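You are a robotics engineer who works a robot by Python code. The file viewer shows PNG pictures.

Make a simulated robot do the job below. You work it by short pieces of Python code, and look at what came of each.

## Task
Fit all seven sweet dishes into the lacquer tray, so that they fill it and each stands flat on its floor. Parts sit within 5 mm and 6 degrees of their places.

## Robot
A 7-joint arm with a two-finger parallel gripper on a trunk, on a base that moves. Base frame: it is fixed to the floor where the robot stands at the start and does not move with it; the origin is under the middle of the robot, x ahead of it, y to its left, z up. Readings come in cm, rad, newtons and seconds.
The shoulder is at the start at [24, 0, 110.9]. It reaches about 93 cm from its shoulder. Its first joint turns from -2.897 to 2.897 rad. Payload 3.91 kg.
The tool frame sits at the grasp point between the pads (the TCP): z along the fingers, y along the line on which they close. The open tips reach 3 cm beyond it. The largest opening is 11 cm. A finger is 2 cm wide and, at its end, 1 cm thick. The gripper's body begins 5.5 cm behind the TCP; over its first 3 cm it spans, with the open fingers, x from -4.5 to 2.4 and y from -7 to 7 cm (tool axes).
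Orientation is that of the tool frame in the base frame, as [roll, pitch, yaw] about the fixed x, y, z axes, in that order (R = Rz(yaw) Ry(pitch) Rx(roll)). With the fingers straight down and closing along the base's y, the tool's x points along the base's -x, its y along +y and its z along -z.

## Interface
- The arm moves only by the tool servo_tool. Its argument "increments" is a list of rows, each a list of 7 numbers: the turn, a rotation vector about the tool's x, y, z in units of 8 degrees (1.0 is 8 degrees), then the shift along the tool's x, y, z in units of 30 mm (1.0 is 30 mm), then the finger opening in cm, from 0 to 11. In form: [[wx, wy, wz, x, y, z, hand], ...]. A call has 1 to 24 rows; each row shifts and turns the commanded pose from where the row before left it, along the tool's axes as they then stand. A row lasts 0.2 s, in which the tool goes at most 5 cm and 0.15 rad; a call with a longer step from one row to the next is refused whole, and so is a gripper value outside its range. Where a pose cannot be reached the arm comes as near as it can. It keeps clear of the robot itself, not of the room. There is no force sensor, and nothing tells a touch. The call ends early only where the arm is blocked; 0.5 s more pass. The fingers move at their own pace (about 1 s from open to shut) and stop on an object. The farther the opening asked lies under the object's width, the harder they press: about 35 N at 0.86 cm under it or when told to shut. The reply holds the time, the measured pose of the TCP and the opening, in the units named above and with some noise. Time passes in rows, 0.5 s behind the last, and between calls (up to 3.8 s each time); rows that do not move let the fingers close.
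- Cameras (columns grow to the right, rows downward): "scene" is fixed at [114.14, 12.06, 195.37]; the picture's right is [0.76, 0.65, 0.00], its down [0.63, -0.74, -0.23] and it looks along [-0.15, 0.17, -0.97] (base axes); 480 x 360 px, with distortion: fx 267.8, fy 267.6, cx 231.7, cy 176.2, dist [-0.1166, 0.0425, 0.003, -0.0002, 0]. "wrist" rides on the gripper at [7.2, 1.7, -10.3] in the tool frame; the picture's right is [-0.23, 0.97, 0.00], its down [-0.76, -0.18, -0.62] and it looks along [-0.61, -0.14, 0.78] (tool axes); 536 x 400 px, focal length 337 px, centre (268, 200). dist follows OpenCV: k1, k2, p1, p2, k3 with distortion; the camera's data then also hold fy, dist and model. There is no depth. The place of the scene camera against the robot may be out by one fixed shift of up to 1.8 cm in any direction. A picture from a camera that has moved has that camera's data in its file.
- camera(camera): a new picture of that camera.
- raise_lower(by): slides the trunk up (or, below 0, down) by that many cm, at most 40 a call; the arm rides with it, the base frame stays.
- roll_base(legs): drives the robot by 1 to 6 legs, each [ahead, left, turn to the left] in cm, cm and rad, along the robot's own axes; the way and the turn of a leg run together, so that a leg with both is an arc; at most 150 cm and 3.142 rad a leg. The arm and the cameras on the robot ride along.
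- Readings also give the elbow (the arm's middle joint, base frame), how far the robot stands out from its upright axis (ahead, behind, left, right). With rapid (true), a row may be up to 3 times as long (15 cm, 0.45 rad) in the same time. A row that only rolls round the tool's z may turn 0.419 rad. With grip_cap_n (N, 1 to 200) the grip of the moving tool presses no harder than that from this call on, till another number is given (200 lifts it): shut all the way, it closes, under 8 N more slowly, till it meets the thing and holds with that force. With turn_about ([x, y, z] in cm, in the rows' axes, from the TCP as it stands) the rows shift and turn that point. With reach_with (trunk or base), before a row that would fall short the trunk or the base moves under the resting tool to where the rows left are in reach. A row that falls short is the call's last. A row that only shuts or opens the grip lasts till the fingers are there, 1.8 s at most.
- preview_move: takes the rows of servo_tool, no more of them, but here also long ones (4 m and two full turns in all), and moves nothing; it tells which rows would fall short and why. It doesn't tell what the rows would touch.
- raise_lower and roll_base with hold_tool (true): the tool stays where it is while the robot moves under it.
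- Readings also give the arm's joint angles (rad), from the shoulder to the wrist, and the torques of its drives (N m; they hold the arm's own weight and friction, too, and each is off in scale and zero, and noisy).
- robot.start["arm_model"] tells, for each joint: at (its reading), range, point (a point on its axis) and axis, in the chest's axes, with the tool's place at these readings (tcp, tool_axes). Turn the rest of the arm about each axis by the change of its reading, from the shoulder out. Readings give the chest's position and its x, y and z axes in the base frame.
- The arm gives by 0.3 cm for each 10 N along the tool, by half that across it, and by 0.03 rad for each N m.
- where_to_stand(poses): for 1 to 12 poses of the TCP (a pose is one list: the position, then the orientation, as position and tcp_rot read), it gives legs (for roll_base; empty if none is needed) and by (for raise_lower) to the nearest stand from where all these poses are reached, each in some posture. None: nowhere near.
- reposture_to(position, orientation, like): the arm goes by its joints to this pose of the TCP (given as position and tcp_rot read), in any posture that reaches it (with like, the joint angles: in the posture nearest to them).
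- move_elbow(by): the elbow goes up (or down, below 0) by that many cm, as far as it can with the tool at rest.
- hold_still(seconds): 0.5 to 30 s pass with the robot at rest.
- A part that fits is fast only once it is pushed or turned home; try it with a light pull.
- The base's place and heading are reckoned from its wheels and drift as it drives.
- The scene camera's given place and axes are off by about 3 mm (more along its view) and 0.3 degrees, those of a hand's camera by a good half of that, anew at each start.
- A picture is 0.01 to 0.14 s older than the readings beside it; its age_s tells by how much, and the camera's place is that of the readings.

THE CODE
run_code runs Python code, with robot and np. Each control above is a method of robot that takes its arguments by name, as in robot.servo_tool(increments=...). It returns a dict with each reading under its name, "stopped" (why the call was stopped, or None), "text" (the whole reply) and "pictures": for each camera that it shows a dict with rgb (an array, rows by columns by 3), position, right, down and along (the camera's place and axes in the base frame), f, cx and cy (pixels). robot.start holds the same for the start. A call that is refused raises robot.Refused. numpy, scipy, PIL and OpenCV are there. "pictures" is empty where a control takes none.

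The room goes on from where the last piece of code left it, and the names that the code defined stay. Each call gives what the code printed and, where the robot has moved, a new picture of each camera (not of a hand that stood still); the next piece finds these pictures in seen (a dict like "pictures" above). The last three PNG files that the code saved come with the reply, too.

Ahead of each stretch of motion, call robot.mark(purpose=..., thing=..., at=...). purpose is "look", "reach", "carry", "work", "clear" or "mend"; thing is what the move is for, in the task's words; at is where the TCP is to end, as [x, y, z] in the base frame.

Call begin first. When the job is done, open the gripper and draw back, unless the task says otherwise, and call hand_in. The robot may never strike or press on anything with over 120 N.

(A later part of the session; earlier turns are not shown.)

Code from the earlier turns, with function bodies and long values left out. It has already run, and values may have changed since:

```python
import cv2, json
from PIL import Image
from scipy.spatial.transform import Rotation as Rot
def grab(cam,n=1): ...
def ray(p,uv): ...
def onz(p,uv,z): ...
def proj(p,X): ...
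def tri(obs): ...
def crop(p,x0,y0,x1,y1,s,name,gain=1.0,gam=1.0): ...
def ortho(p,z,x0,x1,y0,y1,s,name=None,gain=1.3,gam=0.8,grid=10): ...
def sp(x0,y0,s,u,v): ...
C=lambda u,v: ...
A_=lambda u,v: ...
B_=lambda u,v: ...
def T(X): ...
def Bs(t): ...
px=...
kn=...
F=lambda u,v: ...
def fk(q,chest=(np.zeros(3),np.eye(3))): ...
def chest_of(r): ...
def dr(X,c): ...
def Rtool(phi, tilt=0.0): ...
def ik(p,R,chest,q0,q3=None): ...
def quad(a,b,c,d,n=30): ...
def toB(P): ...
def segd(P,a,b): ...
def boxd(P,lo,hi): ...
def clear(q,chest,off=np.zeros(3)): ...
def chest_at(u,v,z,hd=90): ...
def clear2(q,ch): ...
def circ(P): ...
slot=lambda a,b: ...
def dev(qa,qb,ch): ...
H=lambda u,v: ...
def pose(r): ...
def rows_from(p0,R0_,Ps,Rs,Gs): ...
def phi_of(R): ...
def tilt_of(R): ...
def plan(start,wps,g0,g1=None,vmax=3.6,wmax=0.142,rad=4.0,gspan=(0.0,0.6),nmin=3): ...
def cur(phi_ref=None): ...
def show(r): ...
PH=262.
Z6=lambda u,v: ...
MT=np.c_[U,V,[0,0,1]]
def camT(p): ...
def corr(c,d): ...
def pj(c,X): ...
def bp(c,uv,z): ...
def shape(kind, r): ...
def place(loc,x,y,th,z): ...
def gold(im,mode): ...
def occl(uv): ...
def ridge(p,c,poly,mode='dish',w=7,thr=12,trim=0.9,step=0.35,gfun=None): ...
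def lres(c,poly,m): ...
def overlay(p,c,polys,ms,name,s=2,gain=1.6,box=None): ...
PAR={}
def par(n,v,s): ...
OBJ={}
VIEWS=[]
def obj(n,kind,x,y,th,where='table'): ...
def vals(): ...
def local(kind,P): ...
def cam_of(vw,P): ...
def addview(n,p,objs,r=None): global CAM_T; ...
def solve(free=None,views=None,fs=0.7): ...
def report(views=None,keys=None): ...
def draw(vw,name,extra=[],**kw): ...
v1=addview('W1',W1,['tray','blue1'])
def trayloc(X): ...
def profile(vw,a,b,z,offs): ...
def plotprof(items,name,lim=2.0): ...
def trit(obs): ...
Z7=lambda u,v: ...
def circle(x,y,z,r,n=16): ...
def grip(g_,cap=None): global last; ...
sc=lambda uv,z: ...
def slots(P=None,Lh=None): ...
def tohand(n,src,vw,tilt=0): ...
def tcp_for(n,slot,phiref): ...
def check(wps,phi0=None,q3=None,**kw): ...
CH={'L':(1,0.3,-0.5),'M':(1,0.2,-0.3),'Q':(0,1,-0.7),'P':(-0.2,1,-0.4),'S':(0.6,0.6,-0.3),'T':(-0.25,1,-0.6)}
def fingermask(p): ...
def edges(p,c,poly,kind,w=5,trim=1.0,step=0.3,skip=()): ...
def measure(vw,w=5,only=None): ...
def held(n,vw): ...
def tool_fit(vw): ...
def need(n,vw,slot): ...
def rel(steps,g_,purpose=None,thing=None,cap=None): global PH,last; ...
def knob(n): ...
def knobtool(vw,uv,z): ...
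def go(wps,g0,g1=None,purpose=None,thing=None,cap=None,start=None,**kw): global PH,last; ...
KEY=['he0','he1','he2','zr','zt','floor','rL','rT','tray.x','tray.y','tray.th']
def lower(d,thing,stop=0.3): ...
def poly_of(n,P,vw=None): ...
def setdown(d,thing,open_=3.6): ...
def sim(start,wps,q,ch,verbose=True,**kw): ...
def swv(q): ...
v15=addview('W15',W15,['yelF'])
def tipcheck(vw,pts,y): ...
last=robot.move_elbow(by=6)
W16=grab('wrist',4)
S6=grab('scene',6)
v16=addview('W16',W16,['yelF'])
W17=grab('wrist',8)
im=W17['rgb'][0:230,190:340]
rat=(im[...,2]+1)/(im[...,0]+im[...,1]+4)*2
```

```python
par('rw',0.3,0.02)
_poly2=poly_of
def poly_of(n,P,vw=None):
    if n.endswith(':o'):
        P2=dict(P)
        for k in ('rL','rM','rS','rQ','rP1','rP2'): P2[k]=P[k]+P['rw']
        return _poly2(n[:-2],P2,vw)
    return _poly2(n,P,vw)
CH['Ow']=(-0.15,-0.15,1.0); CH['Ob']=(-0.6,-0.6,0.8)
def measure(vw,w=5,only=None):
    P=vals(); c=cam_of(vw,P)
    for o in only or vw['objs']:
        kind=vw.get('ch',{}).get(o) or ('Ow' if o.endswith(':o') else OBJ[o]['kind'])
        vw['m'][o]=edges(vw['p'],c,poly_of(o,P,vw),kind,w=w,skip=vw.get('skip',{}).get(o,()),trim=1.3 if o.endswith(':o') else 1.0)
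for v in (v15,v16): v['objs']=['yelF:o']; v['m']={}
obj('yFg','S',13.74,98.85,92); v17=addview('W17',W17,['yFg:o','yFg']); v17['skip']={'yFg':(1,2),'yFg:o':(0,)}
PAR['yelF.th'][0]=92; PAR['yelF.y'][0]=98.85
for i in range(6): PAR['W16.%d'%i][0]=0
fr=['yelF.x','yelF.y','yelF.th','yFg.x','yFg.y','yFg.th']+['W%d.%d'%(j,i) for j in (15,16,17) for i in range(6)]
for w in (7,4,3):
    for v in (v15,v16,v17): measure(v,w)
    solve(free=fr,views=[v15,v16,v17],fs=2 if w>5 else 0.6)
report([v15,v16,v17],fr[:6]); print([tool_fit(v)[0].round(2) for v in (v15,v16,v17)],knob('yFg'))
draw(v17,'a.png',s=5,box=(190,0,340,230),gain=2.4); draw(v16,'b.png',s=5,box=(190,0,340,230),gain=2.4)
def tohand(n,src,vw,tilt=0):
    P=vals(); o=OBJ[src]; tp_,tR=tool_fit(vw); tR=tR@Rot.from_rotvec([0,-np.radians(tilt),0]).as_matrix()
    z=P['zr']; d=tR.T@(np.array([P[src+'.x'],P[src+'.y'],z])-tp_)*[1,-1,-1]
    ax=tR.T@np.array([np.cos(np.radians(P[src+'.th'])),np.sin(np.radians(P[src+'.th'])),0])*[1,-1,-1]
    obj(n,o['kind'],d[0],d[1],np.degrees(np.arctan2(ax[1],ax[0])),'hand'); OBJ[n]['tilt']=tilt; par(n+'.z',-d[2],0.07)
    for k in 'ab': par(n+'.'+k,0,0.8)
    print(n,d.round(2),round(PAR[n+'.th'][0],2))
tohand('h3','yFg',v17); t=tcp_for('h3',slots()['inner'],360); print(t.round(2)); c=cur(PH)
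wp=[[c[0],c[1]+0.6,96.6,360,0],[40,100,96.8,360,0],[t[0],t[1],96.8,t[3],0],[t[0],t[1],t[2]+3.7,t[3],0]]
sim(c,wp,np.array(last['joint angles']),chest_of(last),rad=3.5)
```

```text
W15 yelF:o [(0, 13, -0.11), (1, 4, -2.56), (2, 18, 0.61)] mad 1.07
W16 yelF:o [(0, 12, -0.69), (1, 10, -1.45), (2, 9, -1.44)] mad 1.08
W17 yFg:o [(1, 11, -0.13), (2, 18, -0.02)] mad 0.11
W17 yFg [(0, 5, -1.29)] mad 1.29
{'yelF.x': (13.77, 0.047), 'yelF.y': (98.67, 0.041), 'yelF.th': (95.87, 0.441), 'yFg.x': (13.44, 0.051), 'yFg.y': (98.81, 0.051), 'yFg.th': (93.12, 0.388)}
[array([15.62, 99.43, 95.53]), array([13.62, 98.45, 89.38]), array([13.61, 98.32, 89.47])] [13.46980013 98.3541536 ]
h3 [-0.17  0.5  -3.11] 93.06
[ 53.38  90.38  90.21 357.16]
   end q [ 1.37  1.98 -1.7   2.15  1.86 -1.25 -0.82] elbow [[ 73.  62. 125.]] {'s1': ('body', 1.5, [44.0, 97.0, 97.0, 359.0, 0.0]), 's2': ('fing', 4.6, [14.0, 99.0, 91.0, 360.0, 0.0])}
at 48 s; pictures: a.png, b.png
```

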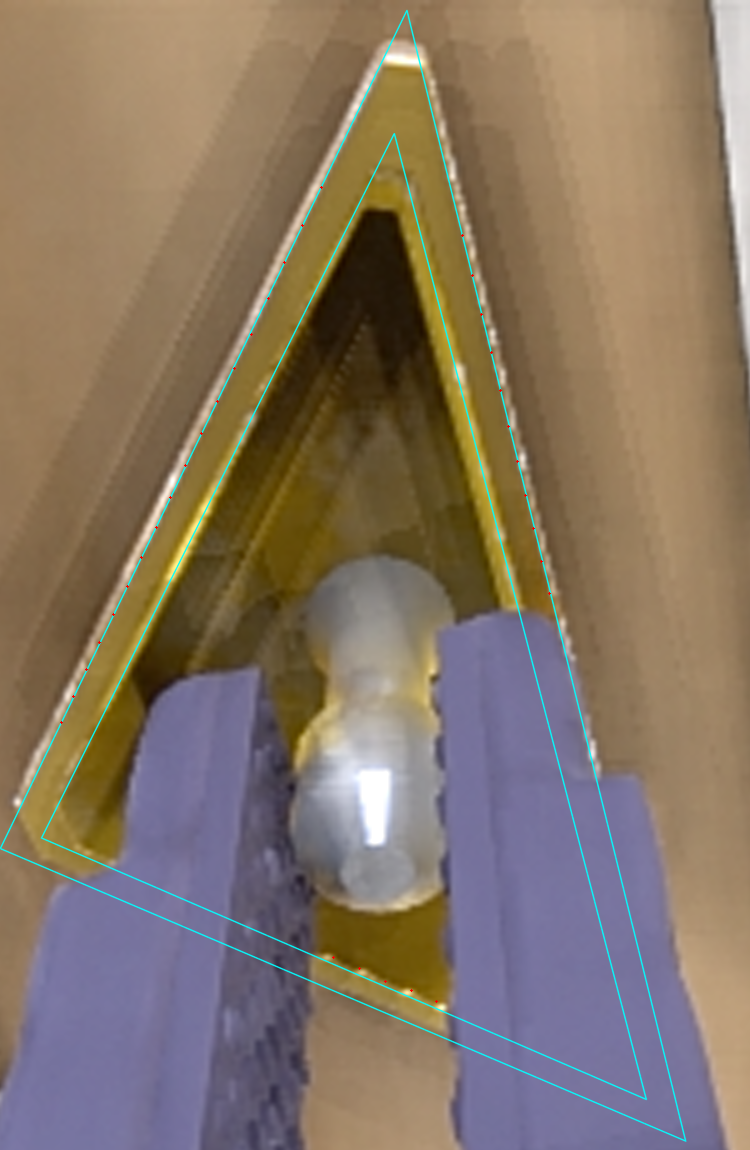

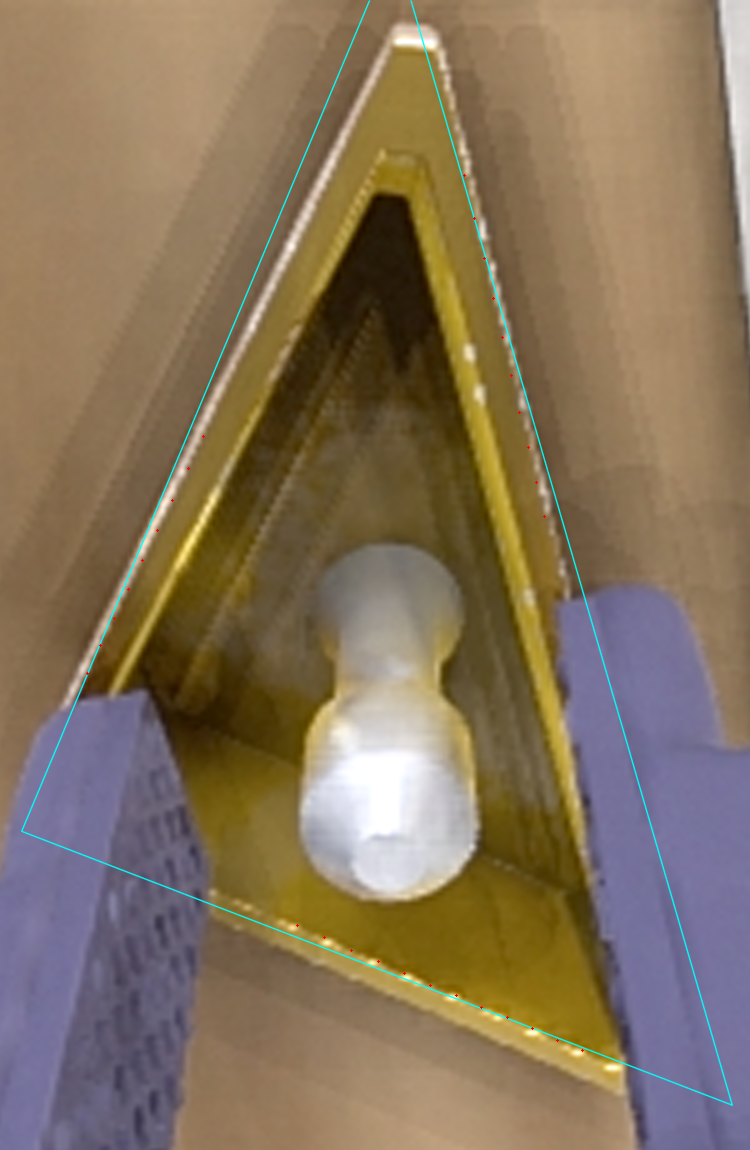

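```python
VIEWS[:]=[v for v in VIEWS if v['n'] not in ('W15','W16')]
wp=[[c[0],c[1]+0.7,96.6,360,0],[49,100.3,96.8,360,0],[t[0],t[1],96.8,t[3],0],[t[0],t[1],t[2]+3.6,t[3],0]]
sim(c,wp,np.array(last['joint angles']),chest_of(last),rad=3.5)
r=go(wp,0,purpose='carry',thing='far small yellow sweet dish',rad=3.5)
W18=grab('wrist',6); v18=addview('W18',W18,['tray','trayO','h3:o','h3','B1','B2'])
draw(v18,'a.png'); crop(W18,190,0,340,230,5,'b.png',2.0,0.8)
```

```text
end q [ 1.37  1.99 -1.7   2.15  1.86 -1.24 -0.82] elbow [[ 73.  62. 125.]] {'s1': ('wrist', 2.3, [14.0, 99.0, 91.0, 360.0, 0.0]), 's2': ('fing', 4.6, [14.0, 99.0, 91.0, 360.0, 0.0])}
17 rows 0.142
t 51.7 uvz [53.34 90.48 93.6 ] phi 357.01 tilt -0.11 roll 0.15 gap 1.37 q [1.379, 1.834, -1.621, 2.15, 1.766, -1.388, -0.777] elbow [ 75.  62. 120.] chest z 110.81 stopped None
torques [-1.08, 16.01, 8.29, -1.74, 0.09, 0.24, -0.03]
at 52 s; pictures: scene, wrist, a.png, b.png
```

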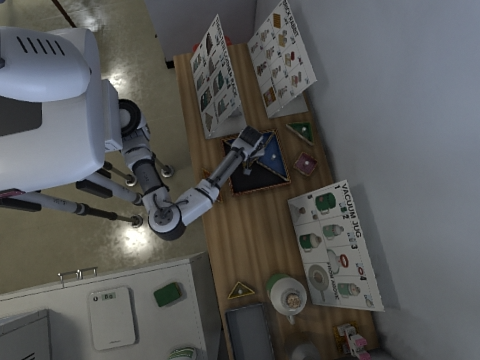

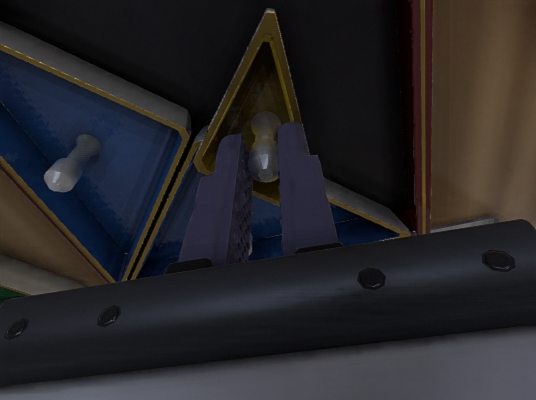

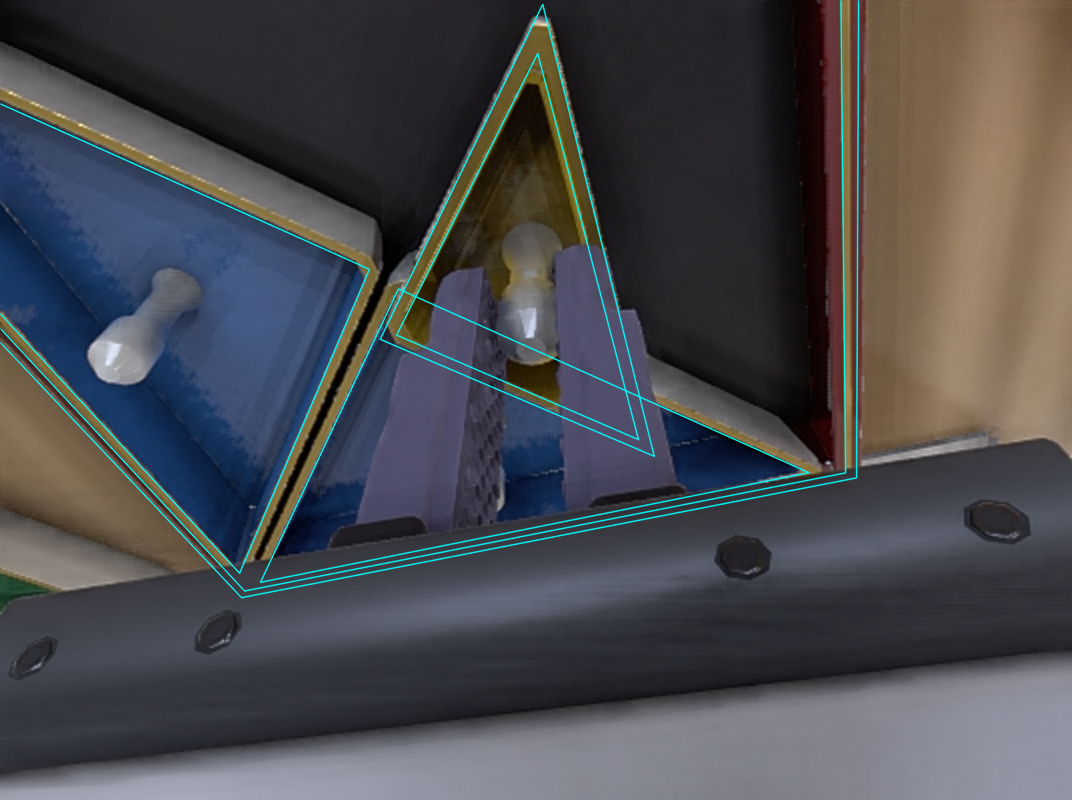

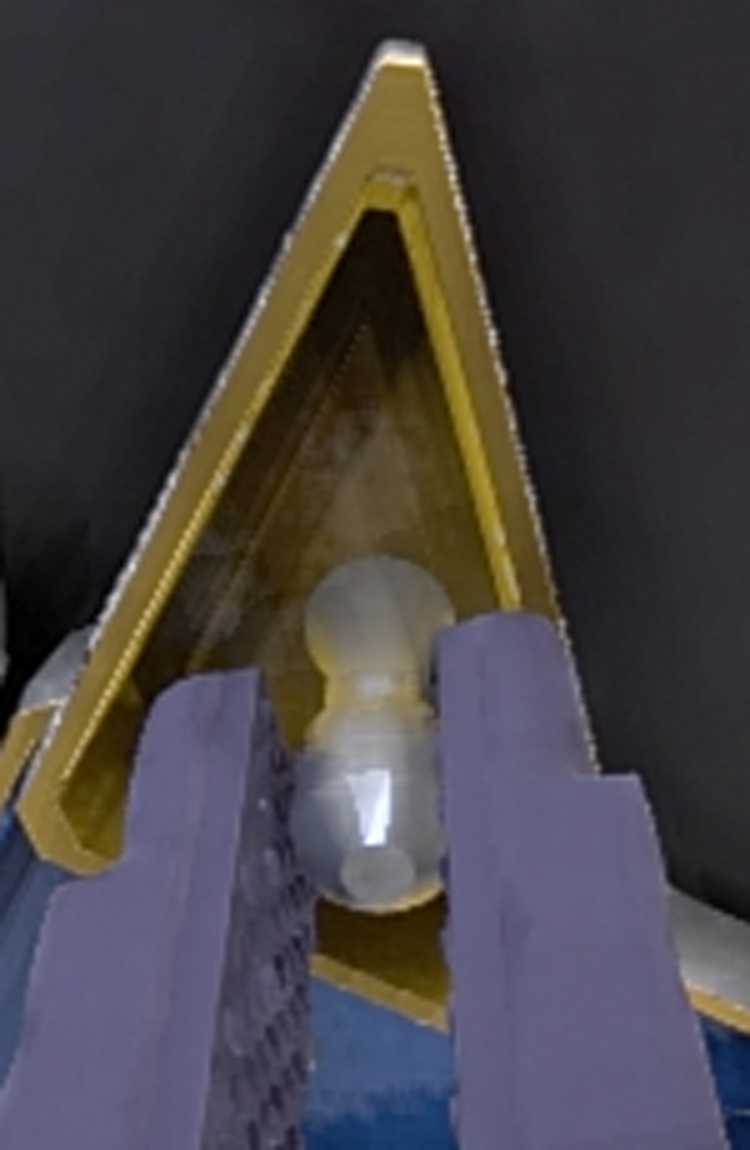

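```python
v18['objs']=['tray','trayO','h3:o','B1','B2']; v18['skip']={'tray':(0,1),'trayO':(1,),'B2':(1,)}
def quick(vw,extra=(),ws=(7,4,3)):
    fr=[vw['n']+'.%d'%i for i in range(6)]+[o+'.'+k for o in extra for k in (('x','y','th','a','b','z') if OBJ[o]['where']=='hand' else ('x','y','th'))]
    for w in ws: measure(vw,w); solve(free=fr,views=[vw],fs=2 if w>5 else 0.6)
def full():
    used=set(o.split(':')[0] for v in VIEWS for o in v['objs'])|set(v['n'] for v in VIEWS)|{'tray'}
    solve(free=[k for k in PAR if '.' not in k or k.split('.')[0] in used],fs=0.6)
import time; t0=time.time()
quick(v18,['h3']); full(); print(time.time()-t0)
report([v18],KEY+['rS','rw','B1.x','B1.y','B1.th','B2.x','B2.y','B2.th']+['h3.'+k for k in ('x','y','z','th','a','b')]); print({k:np.round(v,2).tolist() for k,v in slots().items()})
d=need('h3',v18,slots()['inner']); draw(v18,'a.png')
```

```text
18.585541009902954
W18 tray [(2, 46, -0.19)] mad 0.19
W18 trayO [(0, 33, -0.08), (2, 46, 0.41)] mad 0.28
W18 h3:o [(0, 4, -0.2), (1, 11, -0.07), (2, 18, -0.05)] mad 0.11
W18 B1 [(0, 27, -0.05), (1, 35, 0.07), (2, 40, -0.07)] mad 0.09
W18 B2 [(0, 37, 0.08), (2, 16, 0.05)] mad 0.09
{'he0': (0.1113, 0.041), 'he1': (-0.2112, 0.053), 'he2': (-0.0497, 0.051), 'zr': (86.38, 0.059), 'zt': (86.56, 0.068), 'floor': (0.76, 0.031), 'rL': (4.42, 0.011), 'rT': (12.15, 0.031), 'tray.x': (53.21, 0.034), 'tray.y': (94.29, 0.032), 'tray.th': (0.31, 0.112), 'rS': (2.01, 0.013), 'rw': (0.28, 0.015), 'B1.x': (53.43, 0.044), 'B1.y': (101.08, 0.039), 'B1.th': (270.53, 0.124), 'B2.x': (46.43, 0.042), 'B2.y': (94.3, 0.043), 'B2.th': (0.43, 0.137), 'h3.x': (-0.1, 0.06), 'h3.y': (0.51, 0.045), 'h3.z': (3.13, 0.064), 'h3.th': (92.92, 0.404), 'h3.a': (-0.03, 0.797), 'h3.b': (-0.23, 0.744)}
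{'top': [53.17, 101.11, 270.31], 'left': [46.38, 94.25, 0.31], 'med': [61.49, 86.09, 315.31], 'inner': [53.23, 90.87, 90.31], 'edge': [62.42, 100.16, 180.31], 'sq': [59.03, 94.32, 45.31], 'par': [50.34, 85.53, 0.31]}
need du,dv,dz,dphi [ 0.16  0.05 -3.14  0.41] rim z [90.28 90.27 90.29] tool [53.16 90.31 93.41]
at 52 s; pictures: a.png
```

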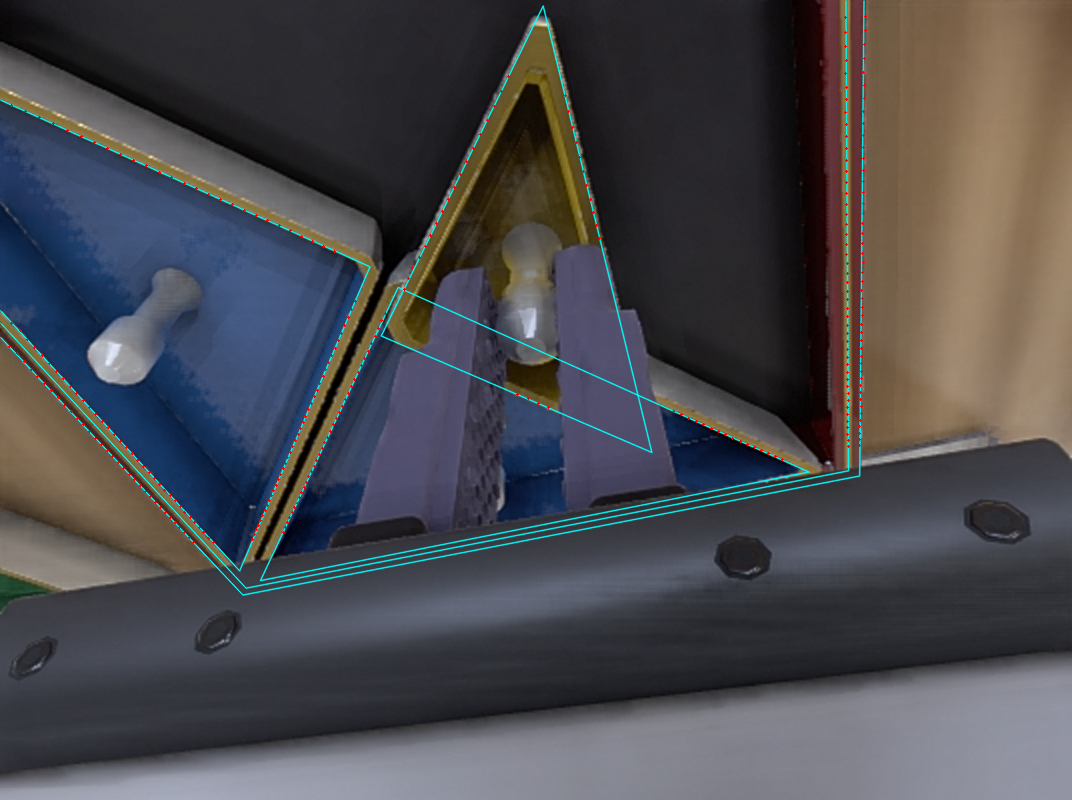

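```python
lower(d,'far small yellow sweet dish',0.2)
W19=grab('wrist',6); v19=addview('W19',W19,['tray','trayO','h3:o','B1','B2']); v19['skip']={'tray':(0,1),'trayO':(1,),'B2':(1,),'h3:o':(0,)}
quick(v19,[],(6,4,3)); report([v19],['h3.x']); d=need('h3',v19,slots()['inner']); draw(v19,'a.png')
```

```text
t 53.1 uvz [53.47 90.6  90.66] phi 357.53 tilt 0.06 roll 0.15 gap 1.37 q [1.367, 1.803, -1.686, 2.15, 1.707, -1.351, -0.778] elbow [ 75.  63. 119.] chest z 110.7 stopped None
torques [-1.04, 16.72, 7.42, -1.35, -0.02, 0.22, -0.06]
W19 tray [(2, 39, -0.26)] mad 0.26
W19 trayO [(0, 16, -0.12), (2, 37, 0.32)] mad 0.3
W19 h3:o [(1, 11, -0.09), (2, 18, -0.18)] mad 0.16
W19 B1 [(0, 22, -0.02), (1, 18, 0.12), (2, 26, 0.11)] mad 0.12
W19 B2 [(0, 23, -0.0), (2, 6, 0.22)] mad 0.05
{'h3.x': (-0.1, 0.06)}
need du,dv,dz,dphi [-0.01 -0.04 -0.23 -0.02] rim z [87.37 87.36 87.37] tool [53.33 90.4  90.5 ]
at 53 s; pictures: scene, wrist, a.png
```

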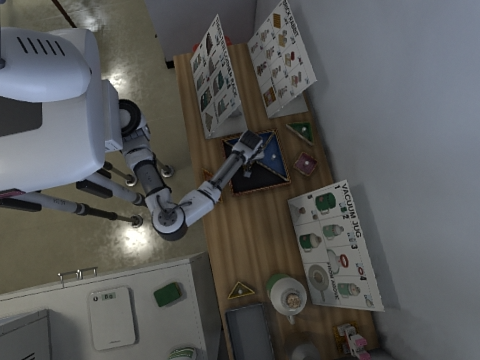

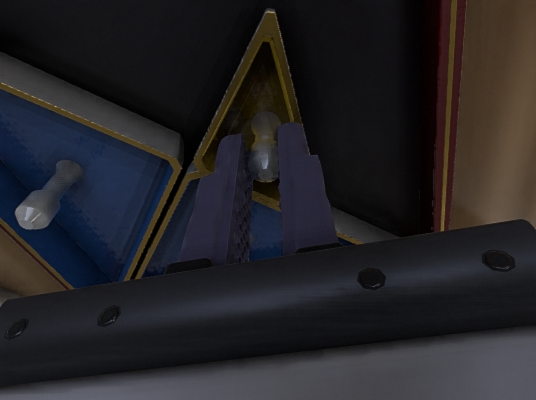

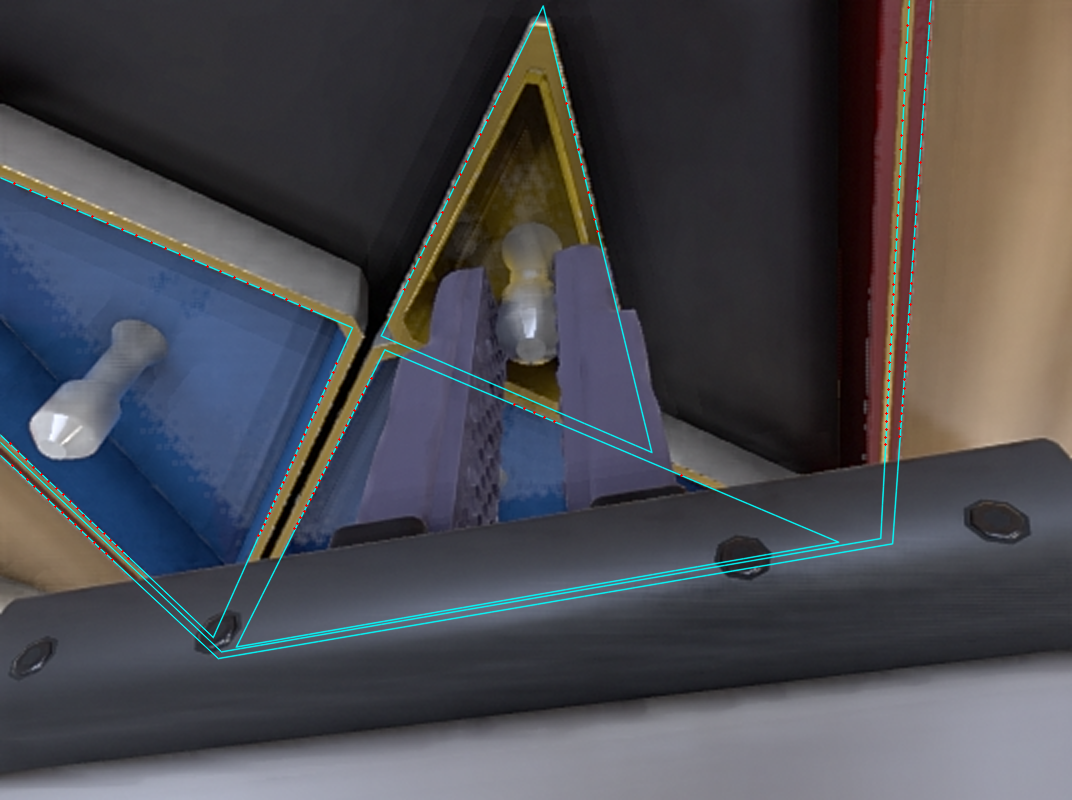

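```python
setdown((0,-0.02,-0.25,0),'far small yellow sweet dish',3.4)
W20=grab('wrist',6); obj('Y1','S',*slots()['inner'],'tray'); v20=addview('W20',W20,['tray','trayO','Y1:o','B1','B2']); v20['skip']={'tray':(0,1),'trayO':(1,),'B2':(1,),'Y1:o':(0,)}
quick(v20,['Y1'],(5,3)); report([v20],['Y1.x','Y1.y','Y1.th']); draw(v20,'a.png'); print(tool_fit(v20)[0].round(2))
Po=sc(px['orange'],86.36); print(Po.mean(0),sc([kn['orange']],88.0))
```

```text
t 53.8 uvz [53.41 90.62 90.68] phi 357.53 tilt 0.06 roll 0.03 gap 1.37 q [1.367, 1.801, -1.689, 2.152, 1.702, -1.349, -0.777] elbow [ 75.  62. 118.] chest z 110.7 stopped None
torques [-1.35, 16.59, 7.66, -1.44, 0.09, 0.1, -0.06]
t 54.8 uvz [53.41 90.62 90.68] phi 357.53 tilt 0.06 roll 0.03 gap 3.4 q [1.367, 1.801, -1.689, 2.15, 1.702, -1.349, -0.777] elbow [ 75.  63. 118.] chest z 110.7 stopped None
W20 tray [(2, 38, -0.23)] mad 0.23
W20 trayO [(0, 15, -0.2), (2, 38, 0.37)] mad 0.28
W20 Y1:o [(1, 11, -0.01), (2, 16, 0.01)] mad 0.1
W20 B1 [(0, 22, -0.12), (1, 16, 0.15), (2, 25, -0.1)] mad 0.12
W20 B2 [(2, 16, 0.27)] mad 0.27
{'Y1.x': (53.23, 0.027), 'Y1.y': (90.91, 0.027), 'Y1.th': (90.41, 0.445)}
[53.34 90.38 90.38]
[59.66944938 74.69077842 86.36      ] [[60.01089673 74.74165639 88.        ]]
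at 55 s; pictures: scene, wrist, a.png
```

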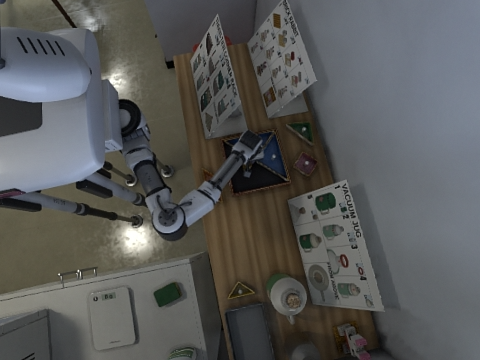

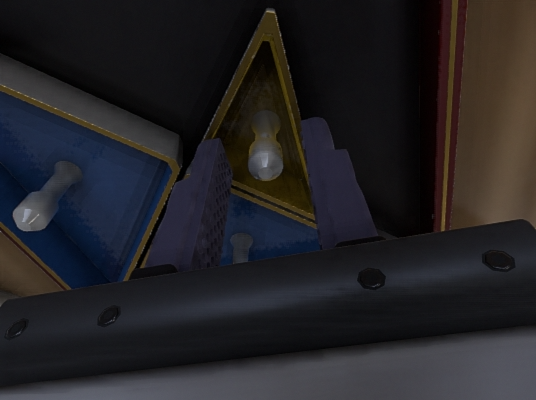

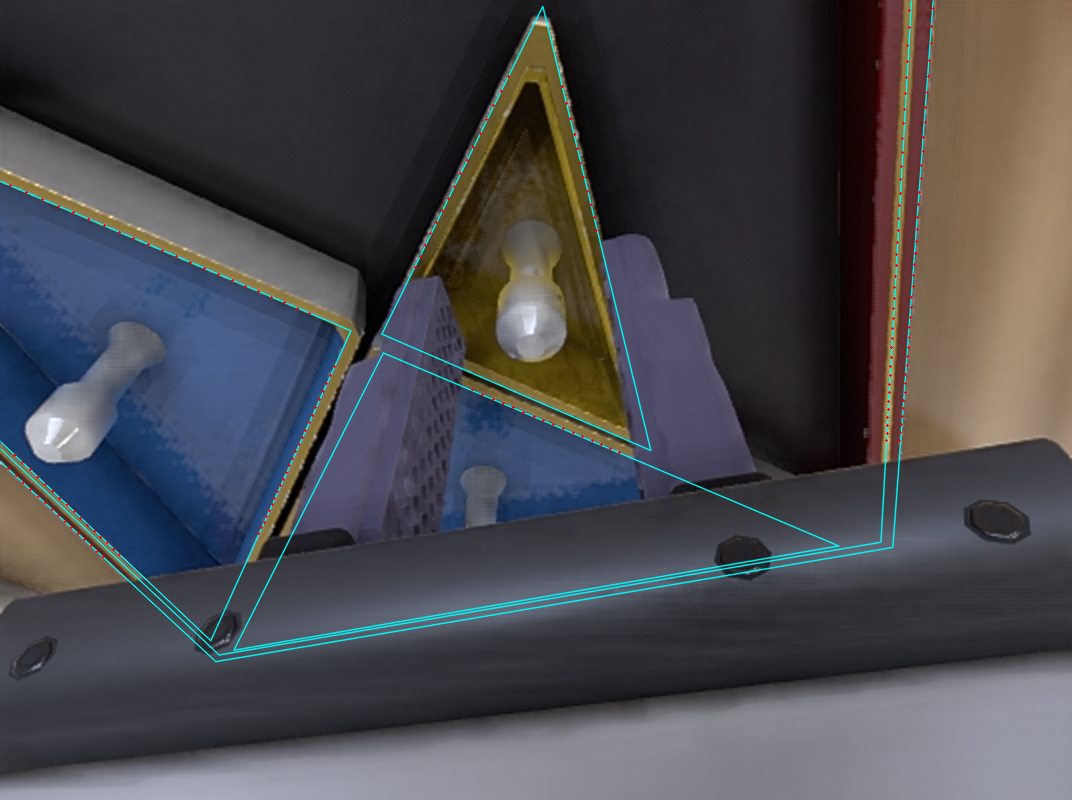

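```python
def here(vw):
    tp_,tR=tool_fit(vw); ph=phi_of(MT@tR); ph+=360*np.round((PH-ph)/360); c=cur(PH)
    return np.array([*tp_,(ph+c[3])/2,0.5*(tilt_of(MT@tR)+c[4])*0.5])
c=here(v20)
wp=[[c[0],c[1],94.6,c[3],0],[59.85,74.7,94.6,358,0],[59.85,74.7,89.6,358,0]]
sim(c,wp,np.array(last['joint angles']),chest_of(last),rad=2.2)
r=go(wp,3.4,4.0,purpose='reach',thing='orange sweet dish',rad=2.2,start=c,vmax=3)
W21=grab('wrist',6); obj('orange','P',59.85,74.7,0.8); v21=addview('W21',W21,['orange'])
draw(v21,'a.png')
```

```text
end q [ 1.92  1.78 -1.66  2.5   1.62 -1.35 -0.98] elbow [[ 76.  43. 118.]] {}
11 rows 0.142
t 57.4 uvz [59.83 74.78 89.6 ] phi 358.10 tilt 0.06 roll -0.26 gap 3.98 q [1.92, 1.794, -1.672, 2.501, 1.623, -1.33, -0.977] elbow [ 75.  44. 118.] chest z 110.75 stopped None
torques [-0.6, 13.96, 6.1, -0.19, -0.07, 0.29, 0.04]
at 57 s; pictures: scene, wrist, a.png
```

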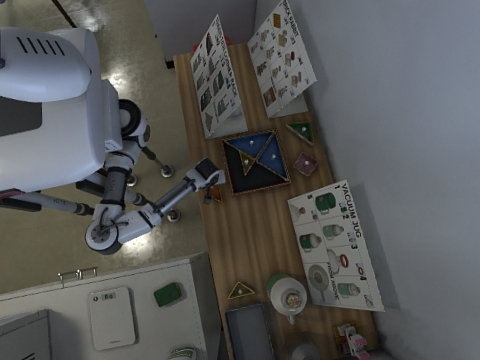

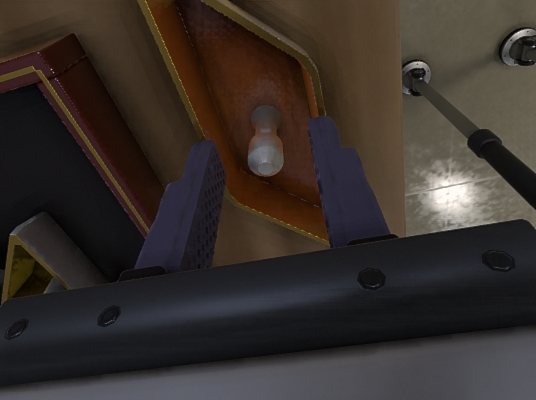

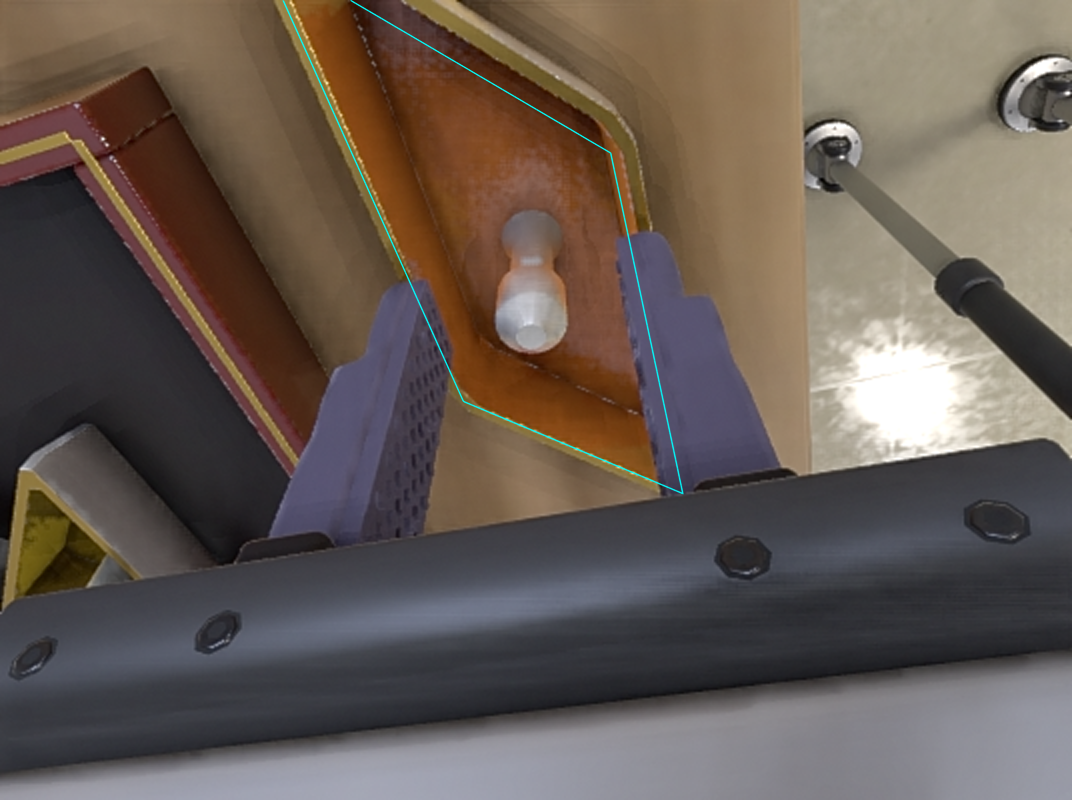

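```python
grip(0,cap=30)
W22=grab('wrist',6); VIEWS.remove(v21)
par('rP1',2.5,0.08); par('rP2',3.71,0.08)
v22=addview('W22',W22,['orange','tray']); v22['skip']={'tray':(0,1)}
X,kt=knobtool(v22,H(528,336),88.43); print(X.round(2),kt.round(2)); obj('orange','P',X[0],X[1],0.5)
fr=['orange.x','orange.y','orange.th','rP1','rP2']+['W22.%d'%i for i in range(6)]
for w in (9,5,3): measure(v22,w); solve(free=fr,views=[v22],fs=2 if w>5 else 0.6)
report([v22],fr[:5]); draw(v22,'a.png'); print(tool_fit(v22)[0].round(2))
tohand('h4','orange',v22); t=tcp_for('h4',slots()['par'],358); print(t.round(2))
```

```text
t 58.8 uvz [59.82 74.77 89.6 ] phi 358.10 tilt 0.06 roll -0.15 gap 1.4 q [1.92, 1.794, -1.672, 2.501, 1.623, -1.33, -0.977] elbow [ 75.  44. 118.] chest z 110.75 stopped None
[60.01 74.61 88.43] [ 0.25 -0.01  1.04]
W22 orange [(0, 21, -0.04), (1, 5, 0.03), (2, 5, -0.14), (3, 10, 0.02)] mad 0.09
W22 tray [(2, 36, 0.0), (3, 2, 2.39)] mad 0.06
{'orange.x': (60.16, 0.058), 'orange.y': (74.78, 0.026), 'orange.th': (0.31, 0.334), 'rP1': (2.36, 0.018), 'rP2': (3.71, 0.025)}
[59.75 74.6  89.48]
h4 [ 0.42  0.18 -3.1 ] 2.29
[ 49.92  85.37  90.23 358.02]
at 59 s; pictures: scene, wrist, a.png
```

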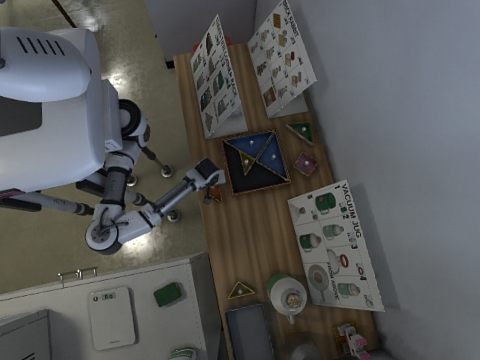

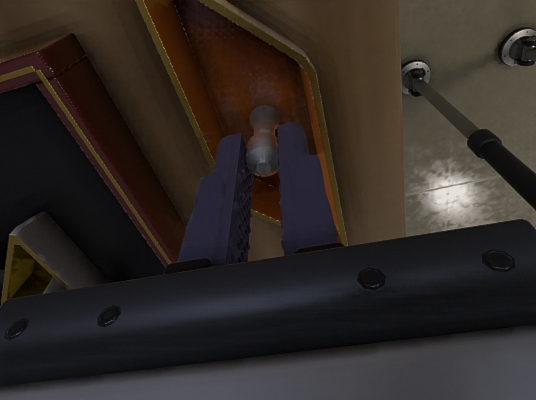

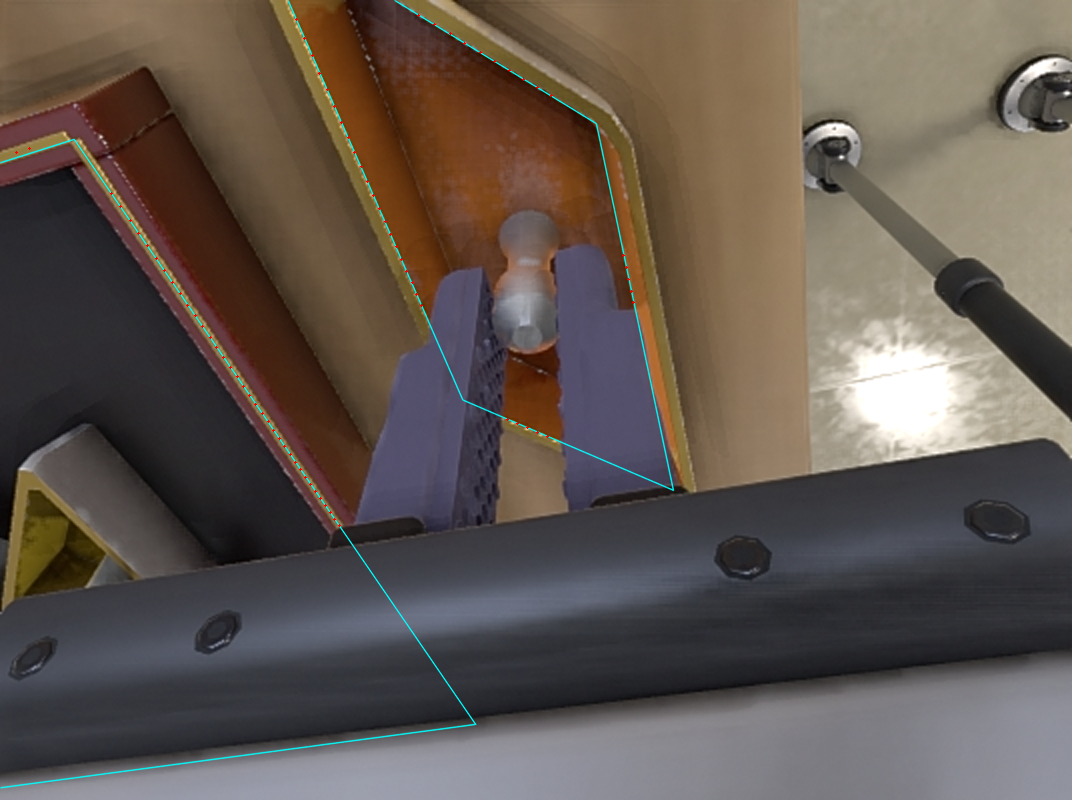

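```python
CH['P']=(-1.1,1.9,0)
par('rP1',2.5,0.08); par('rP2',3.71,0.08); obj('orange','P',X[0],X[1],0.3); v22['skip']={'tray':(0,1,3)}
for w in (4,3): measure(v22,w); solve(free=fr,views=[v22],fs=0.6)
report([v22],fr[:5]); draw(v22,'a.png',s=4,box=(110,0,380,270),gain=2); print(tool_fit(v22)[0].round(2))
tohand('h4','orange',v22); t=tcp_for('h4',slots()['par'],358); print(t.round(2))
c=here(v22); wp=[[c[0],c[1],94.6,c[3],0],[t[0],t[1],94.6,t[3],0],[t[0],t[1],t[2]+3.5,t[3],0]]
sim(c,wp+[[t[0],t[1],t[2],t[3],0]],np.array(last['joint angles']),chest_of(last),rad=1.5)
```

```text
W22 orange [(0, 21, 0.02), (1, 5, 0.0), (2, 29, 0.02), (3, 12, 0.02)] mad 0.1
W22 tray [(2, 36, 0.01)] mad 0.06
{'orange.x': (60.0, 0.058), 'orange.y': (74.6, 0.023), 'orange.th': (0.39, 0.221), 'rP1': (2.53, 0.014), 'rP2': (3.71, 0.023)}
[59.76 74.61 89.47]
h4 [ 0.25 -0.01 -3.09] 2.38
[ 50.09  85.55  90.23 357.94]
   end q [ 1.41  1.83 -1.68  2.34  1.68 -1.31 -0.64] elbow [[ 75.  61. 120.]] {}
at 59 s; pictures: a.png
```

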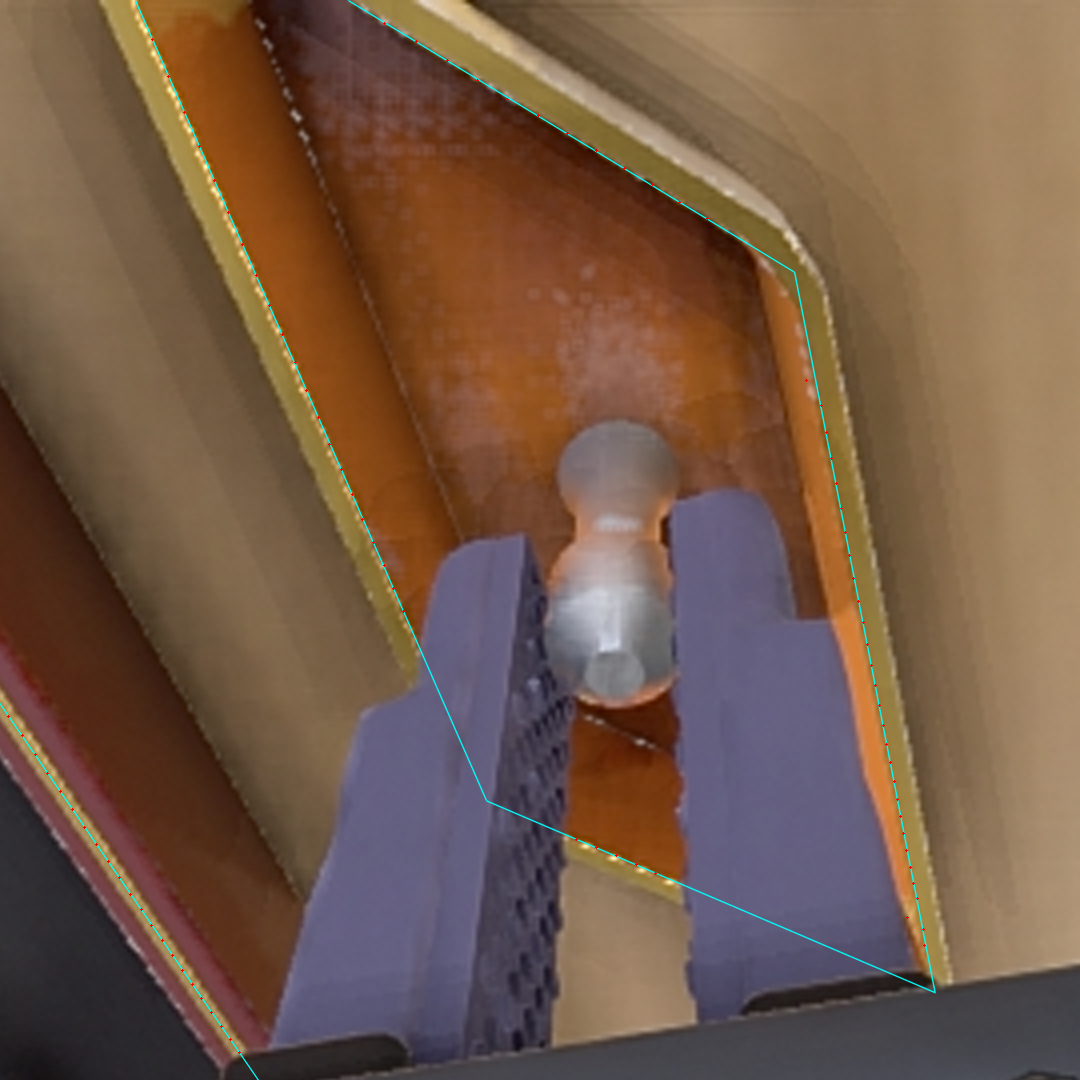

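```python
r=go(wp,0,purpose='carry',thing='orange sweet dish',rad=1.8,start=c,vmax=2.8)
W23=grab('wrist',6); v23=addview('W23',W23,['tray','trayO','h4','Y1:o','B1','B2']); v23['skip']={'tray':(0,1,2),'trayO':(0,1),'B2':(1,)}
draw(v23,'a.png')
```

```text
10 rows 0.142
t 61.2 uvz [50.23 85.73 93.9 ] phi 358.10 tilt 0.06 roll -0.15 gap 1.4 q [1.433, 1.871, -1.588, 2.325, 1.778, -1.354, -0.674] elbow [ 75.  60. 122.] chest z 110.77 stopped None
torques [-0.85, 15.07, 7.35, -1.39, -0.04, 0.24, 0.04]
at 61 s; pictures: scene, wrist, a.png
```

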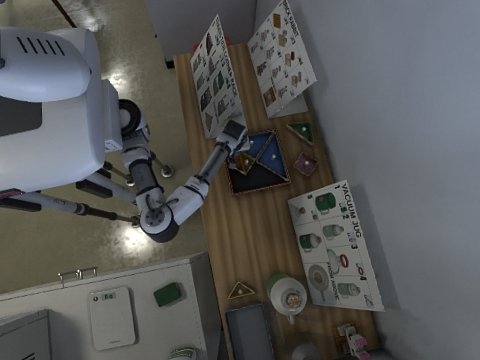

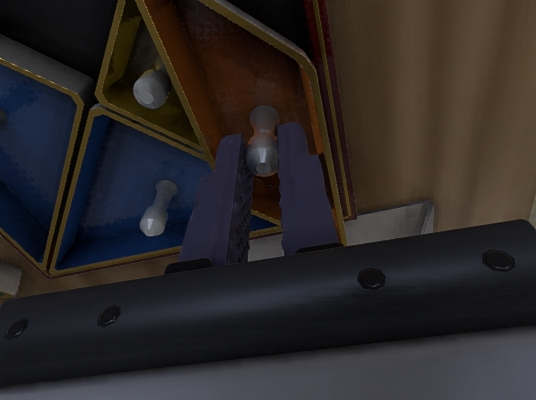

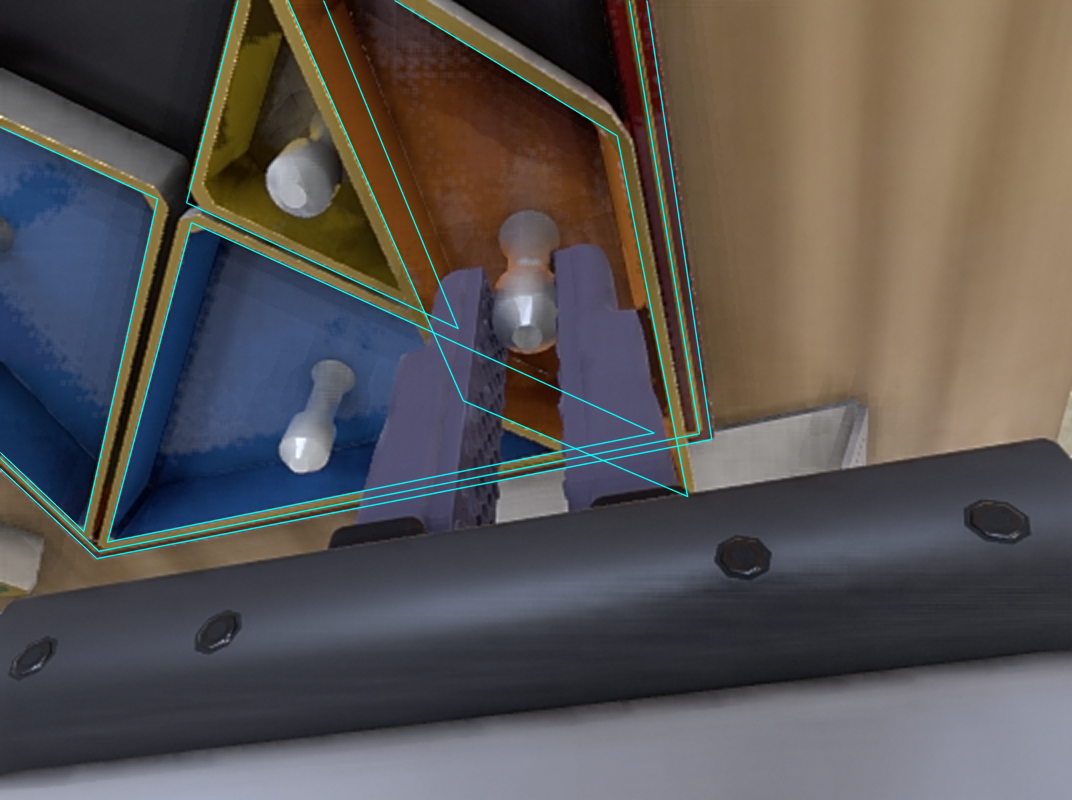

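```python
v23['objs']=['tray','trayO','h4','B1','B2']; v23['skip']={'tray':(0,1),'trayO':(0,1)}
quick(v23,['h4'],(5,4,3)); report([v23],['h4.'+k for k in ('x','y','z','th','a','b')]); d=need('h4',v23,slots()['par']); draw(v23,'a.png',extra=[poly_of('Y1:o',vals())])
```

```text
W23 tray [(2, 42, -0.2)] mad 0.2
W23 trayO [(2, 43, 0.94)] mad 0.94
W23 h4 [(0, 21, -0.05), (1, 5, -0.02), (2, 27, 0.03), (3, 12, 0.03)] mad 0.13
W23 B1 [(0, 9, -0.41), (1, 10, 0.26), (2, 44, -0.07)] mad 0.16
W23 B2 [(0, 44, -0.05), (1, 38, 0.02), (2, 19, 0.17)] mad 0.07
{'h4.x': (0.25, 0.023), 'h4.y': (0.01, 0.013), 'h4.z': (3.1, 0.043), 'h4.th': (2.22, 0.206), 'h4.a': (-0.03, 0.756), 'h4.b': (-0.12, 0.522)}
need du,dv,dz,dphi [-0.04 -0.11 -3.47  0.05] rim z [90.6  90.61 90.61 90.59] tool [50.14 85.63 93.71]
at 61 s; pictures: a.png
```

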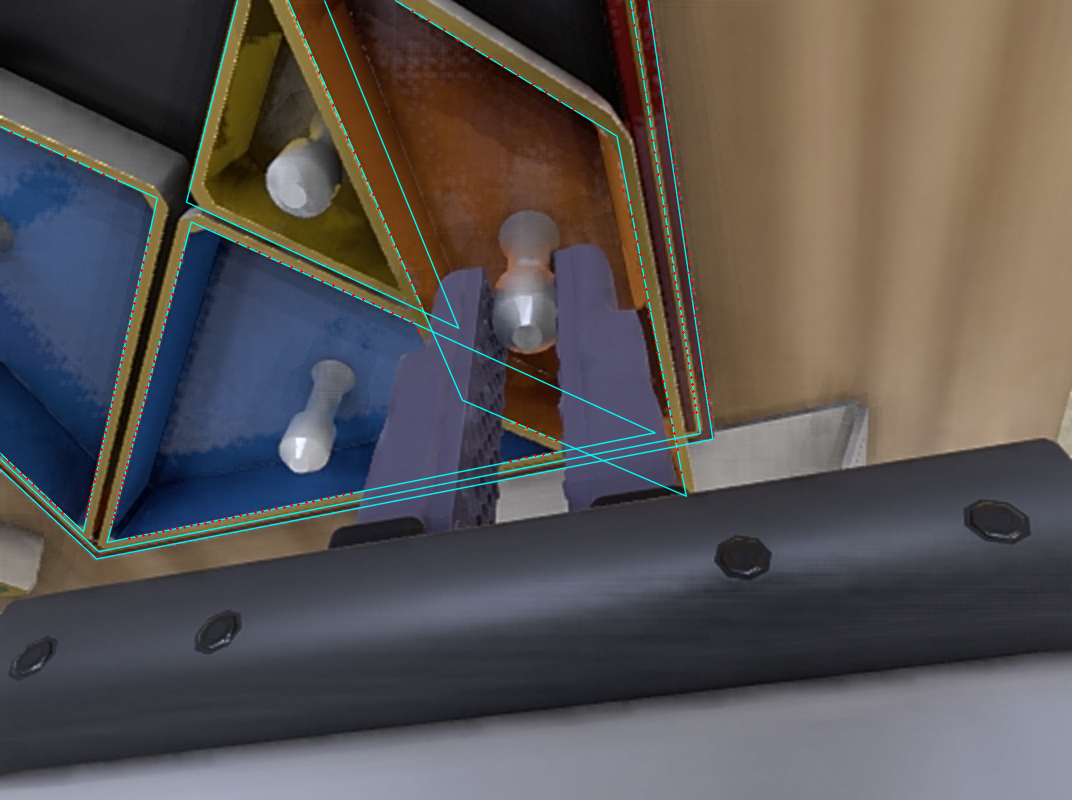

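```python
lower(d,'orange sweet dish',-0.02)
W24=grab('wrist',6); v24=addview('W24',W24,['tray','trayO','h4','B1','B2']); v24['skip']={'tray':(0,1),'trayO':(0,1)}
quick(v24,[],(5,4,3)); report([v24],['h4.x']); d=need('h4',v24,slots()['par']); draw(v24,'a.png',extra=[poly_of('Y1:o',vals())])
```

```text
t 62.5 uvz [50.21 85.69 90.43] phi 358.10 tilt 0.06 roll -0.15 gap 1.4 q [1.41, 1.836, -1.681, 2.334, 1.689, -1.309, -0.648] elbow [ 75.  61. 120.] chest z 110.61 stopped None
torques [-0.87, 15.32, 6.86, -1.42, -0.08, 0.42, 0.01]
W24 tray [(2, 40, -0.07)] mad 0.14
W24 trayO [(2, 39, 1.17)] mad 1.17
W24 h4 [(0, 21, -0.05), (1, 6, 0.06), (2, 22, -0.17), (3, 12, 0.06)] mad 0.14
W24 B1 [(0, 2, -0.65), (2, 39, -0.08)] mad 0.08
W24 B2 [(0, 36, 0.08), (2, 22, 0.04)] mad 0.05
{'h4.x': (0.25, 0.023)}
need du,dv,dz,dphi [ 0.03 -0.01 -0.02 -0.05] rim z [87.15 87.16 87.15 87.14] tool [50.07 85.53 90.26]
at 63 s; pictures: scene, wrist, a.png
```

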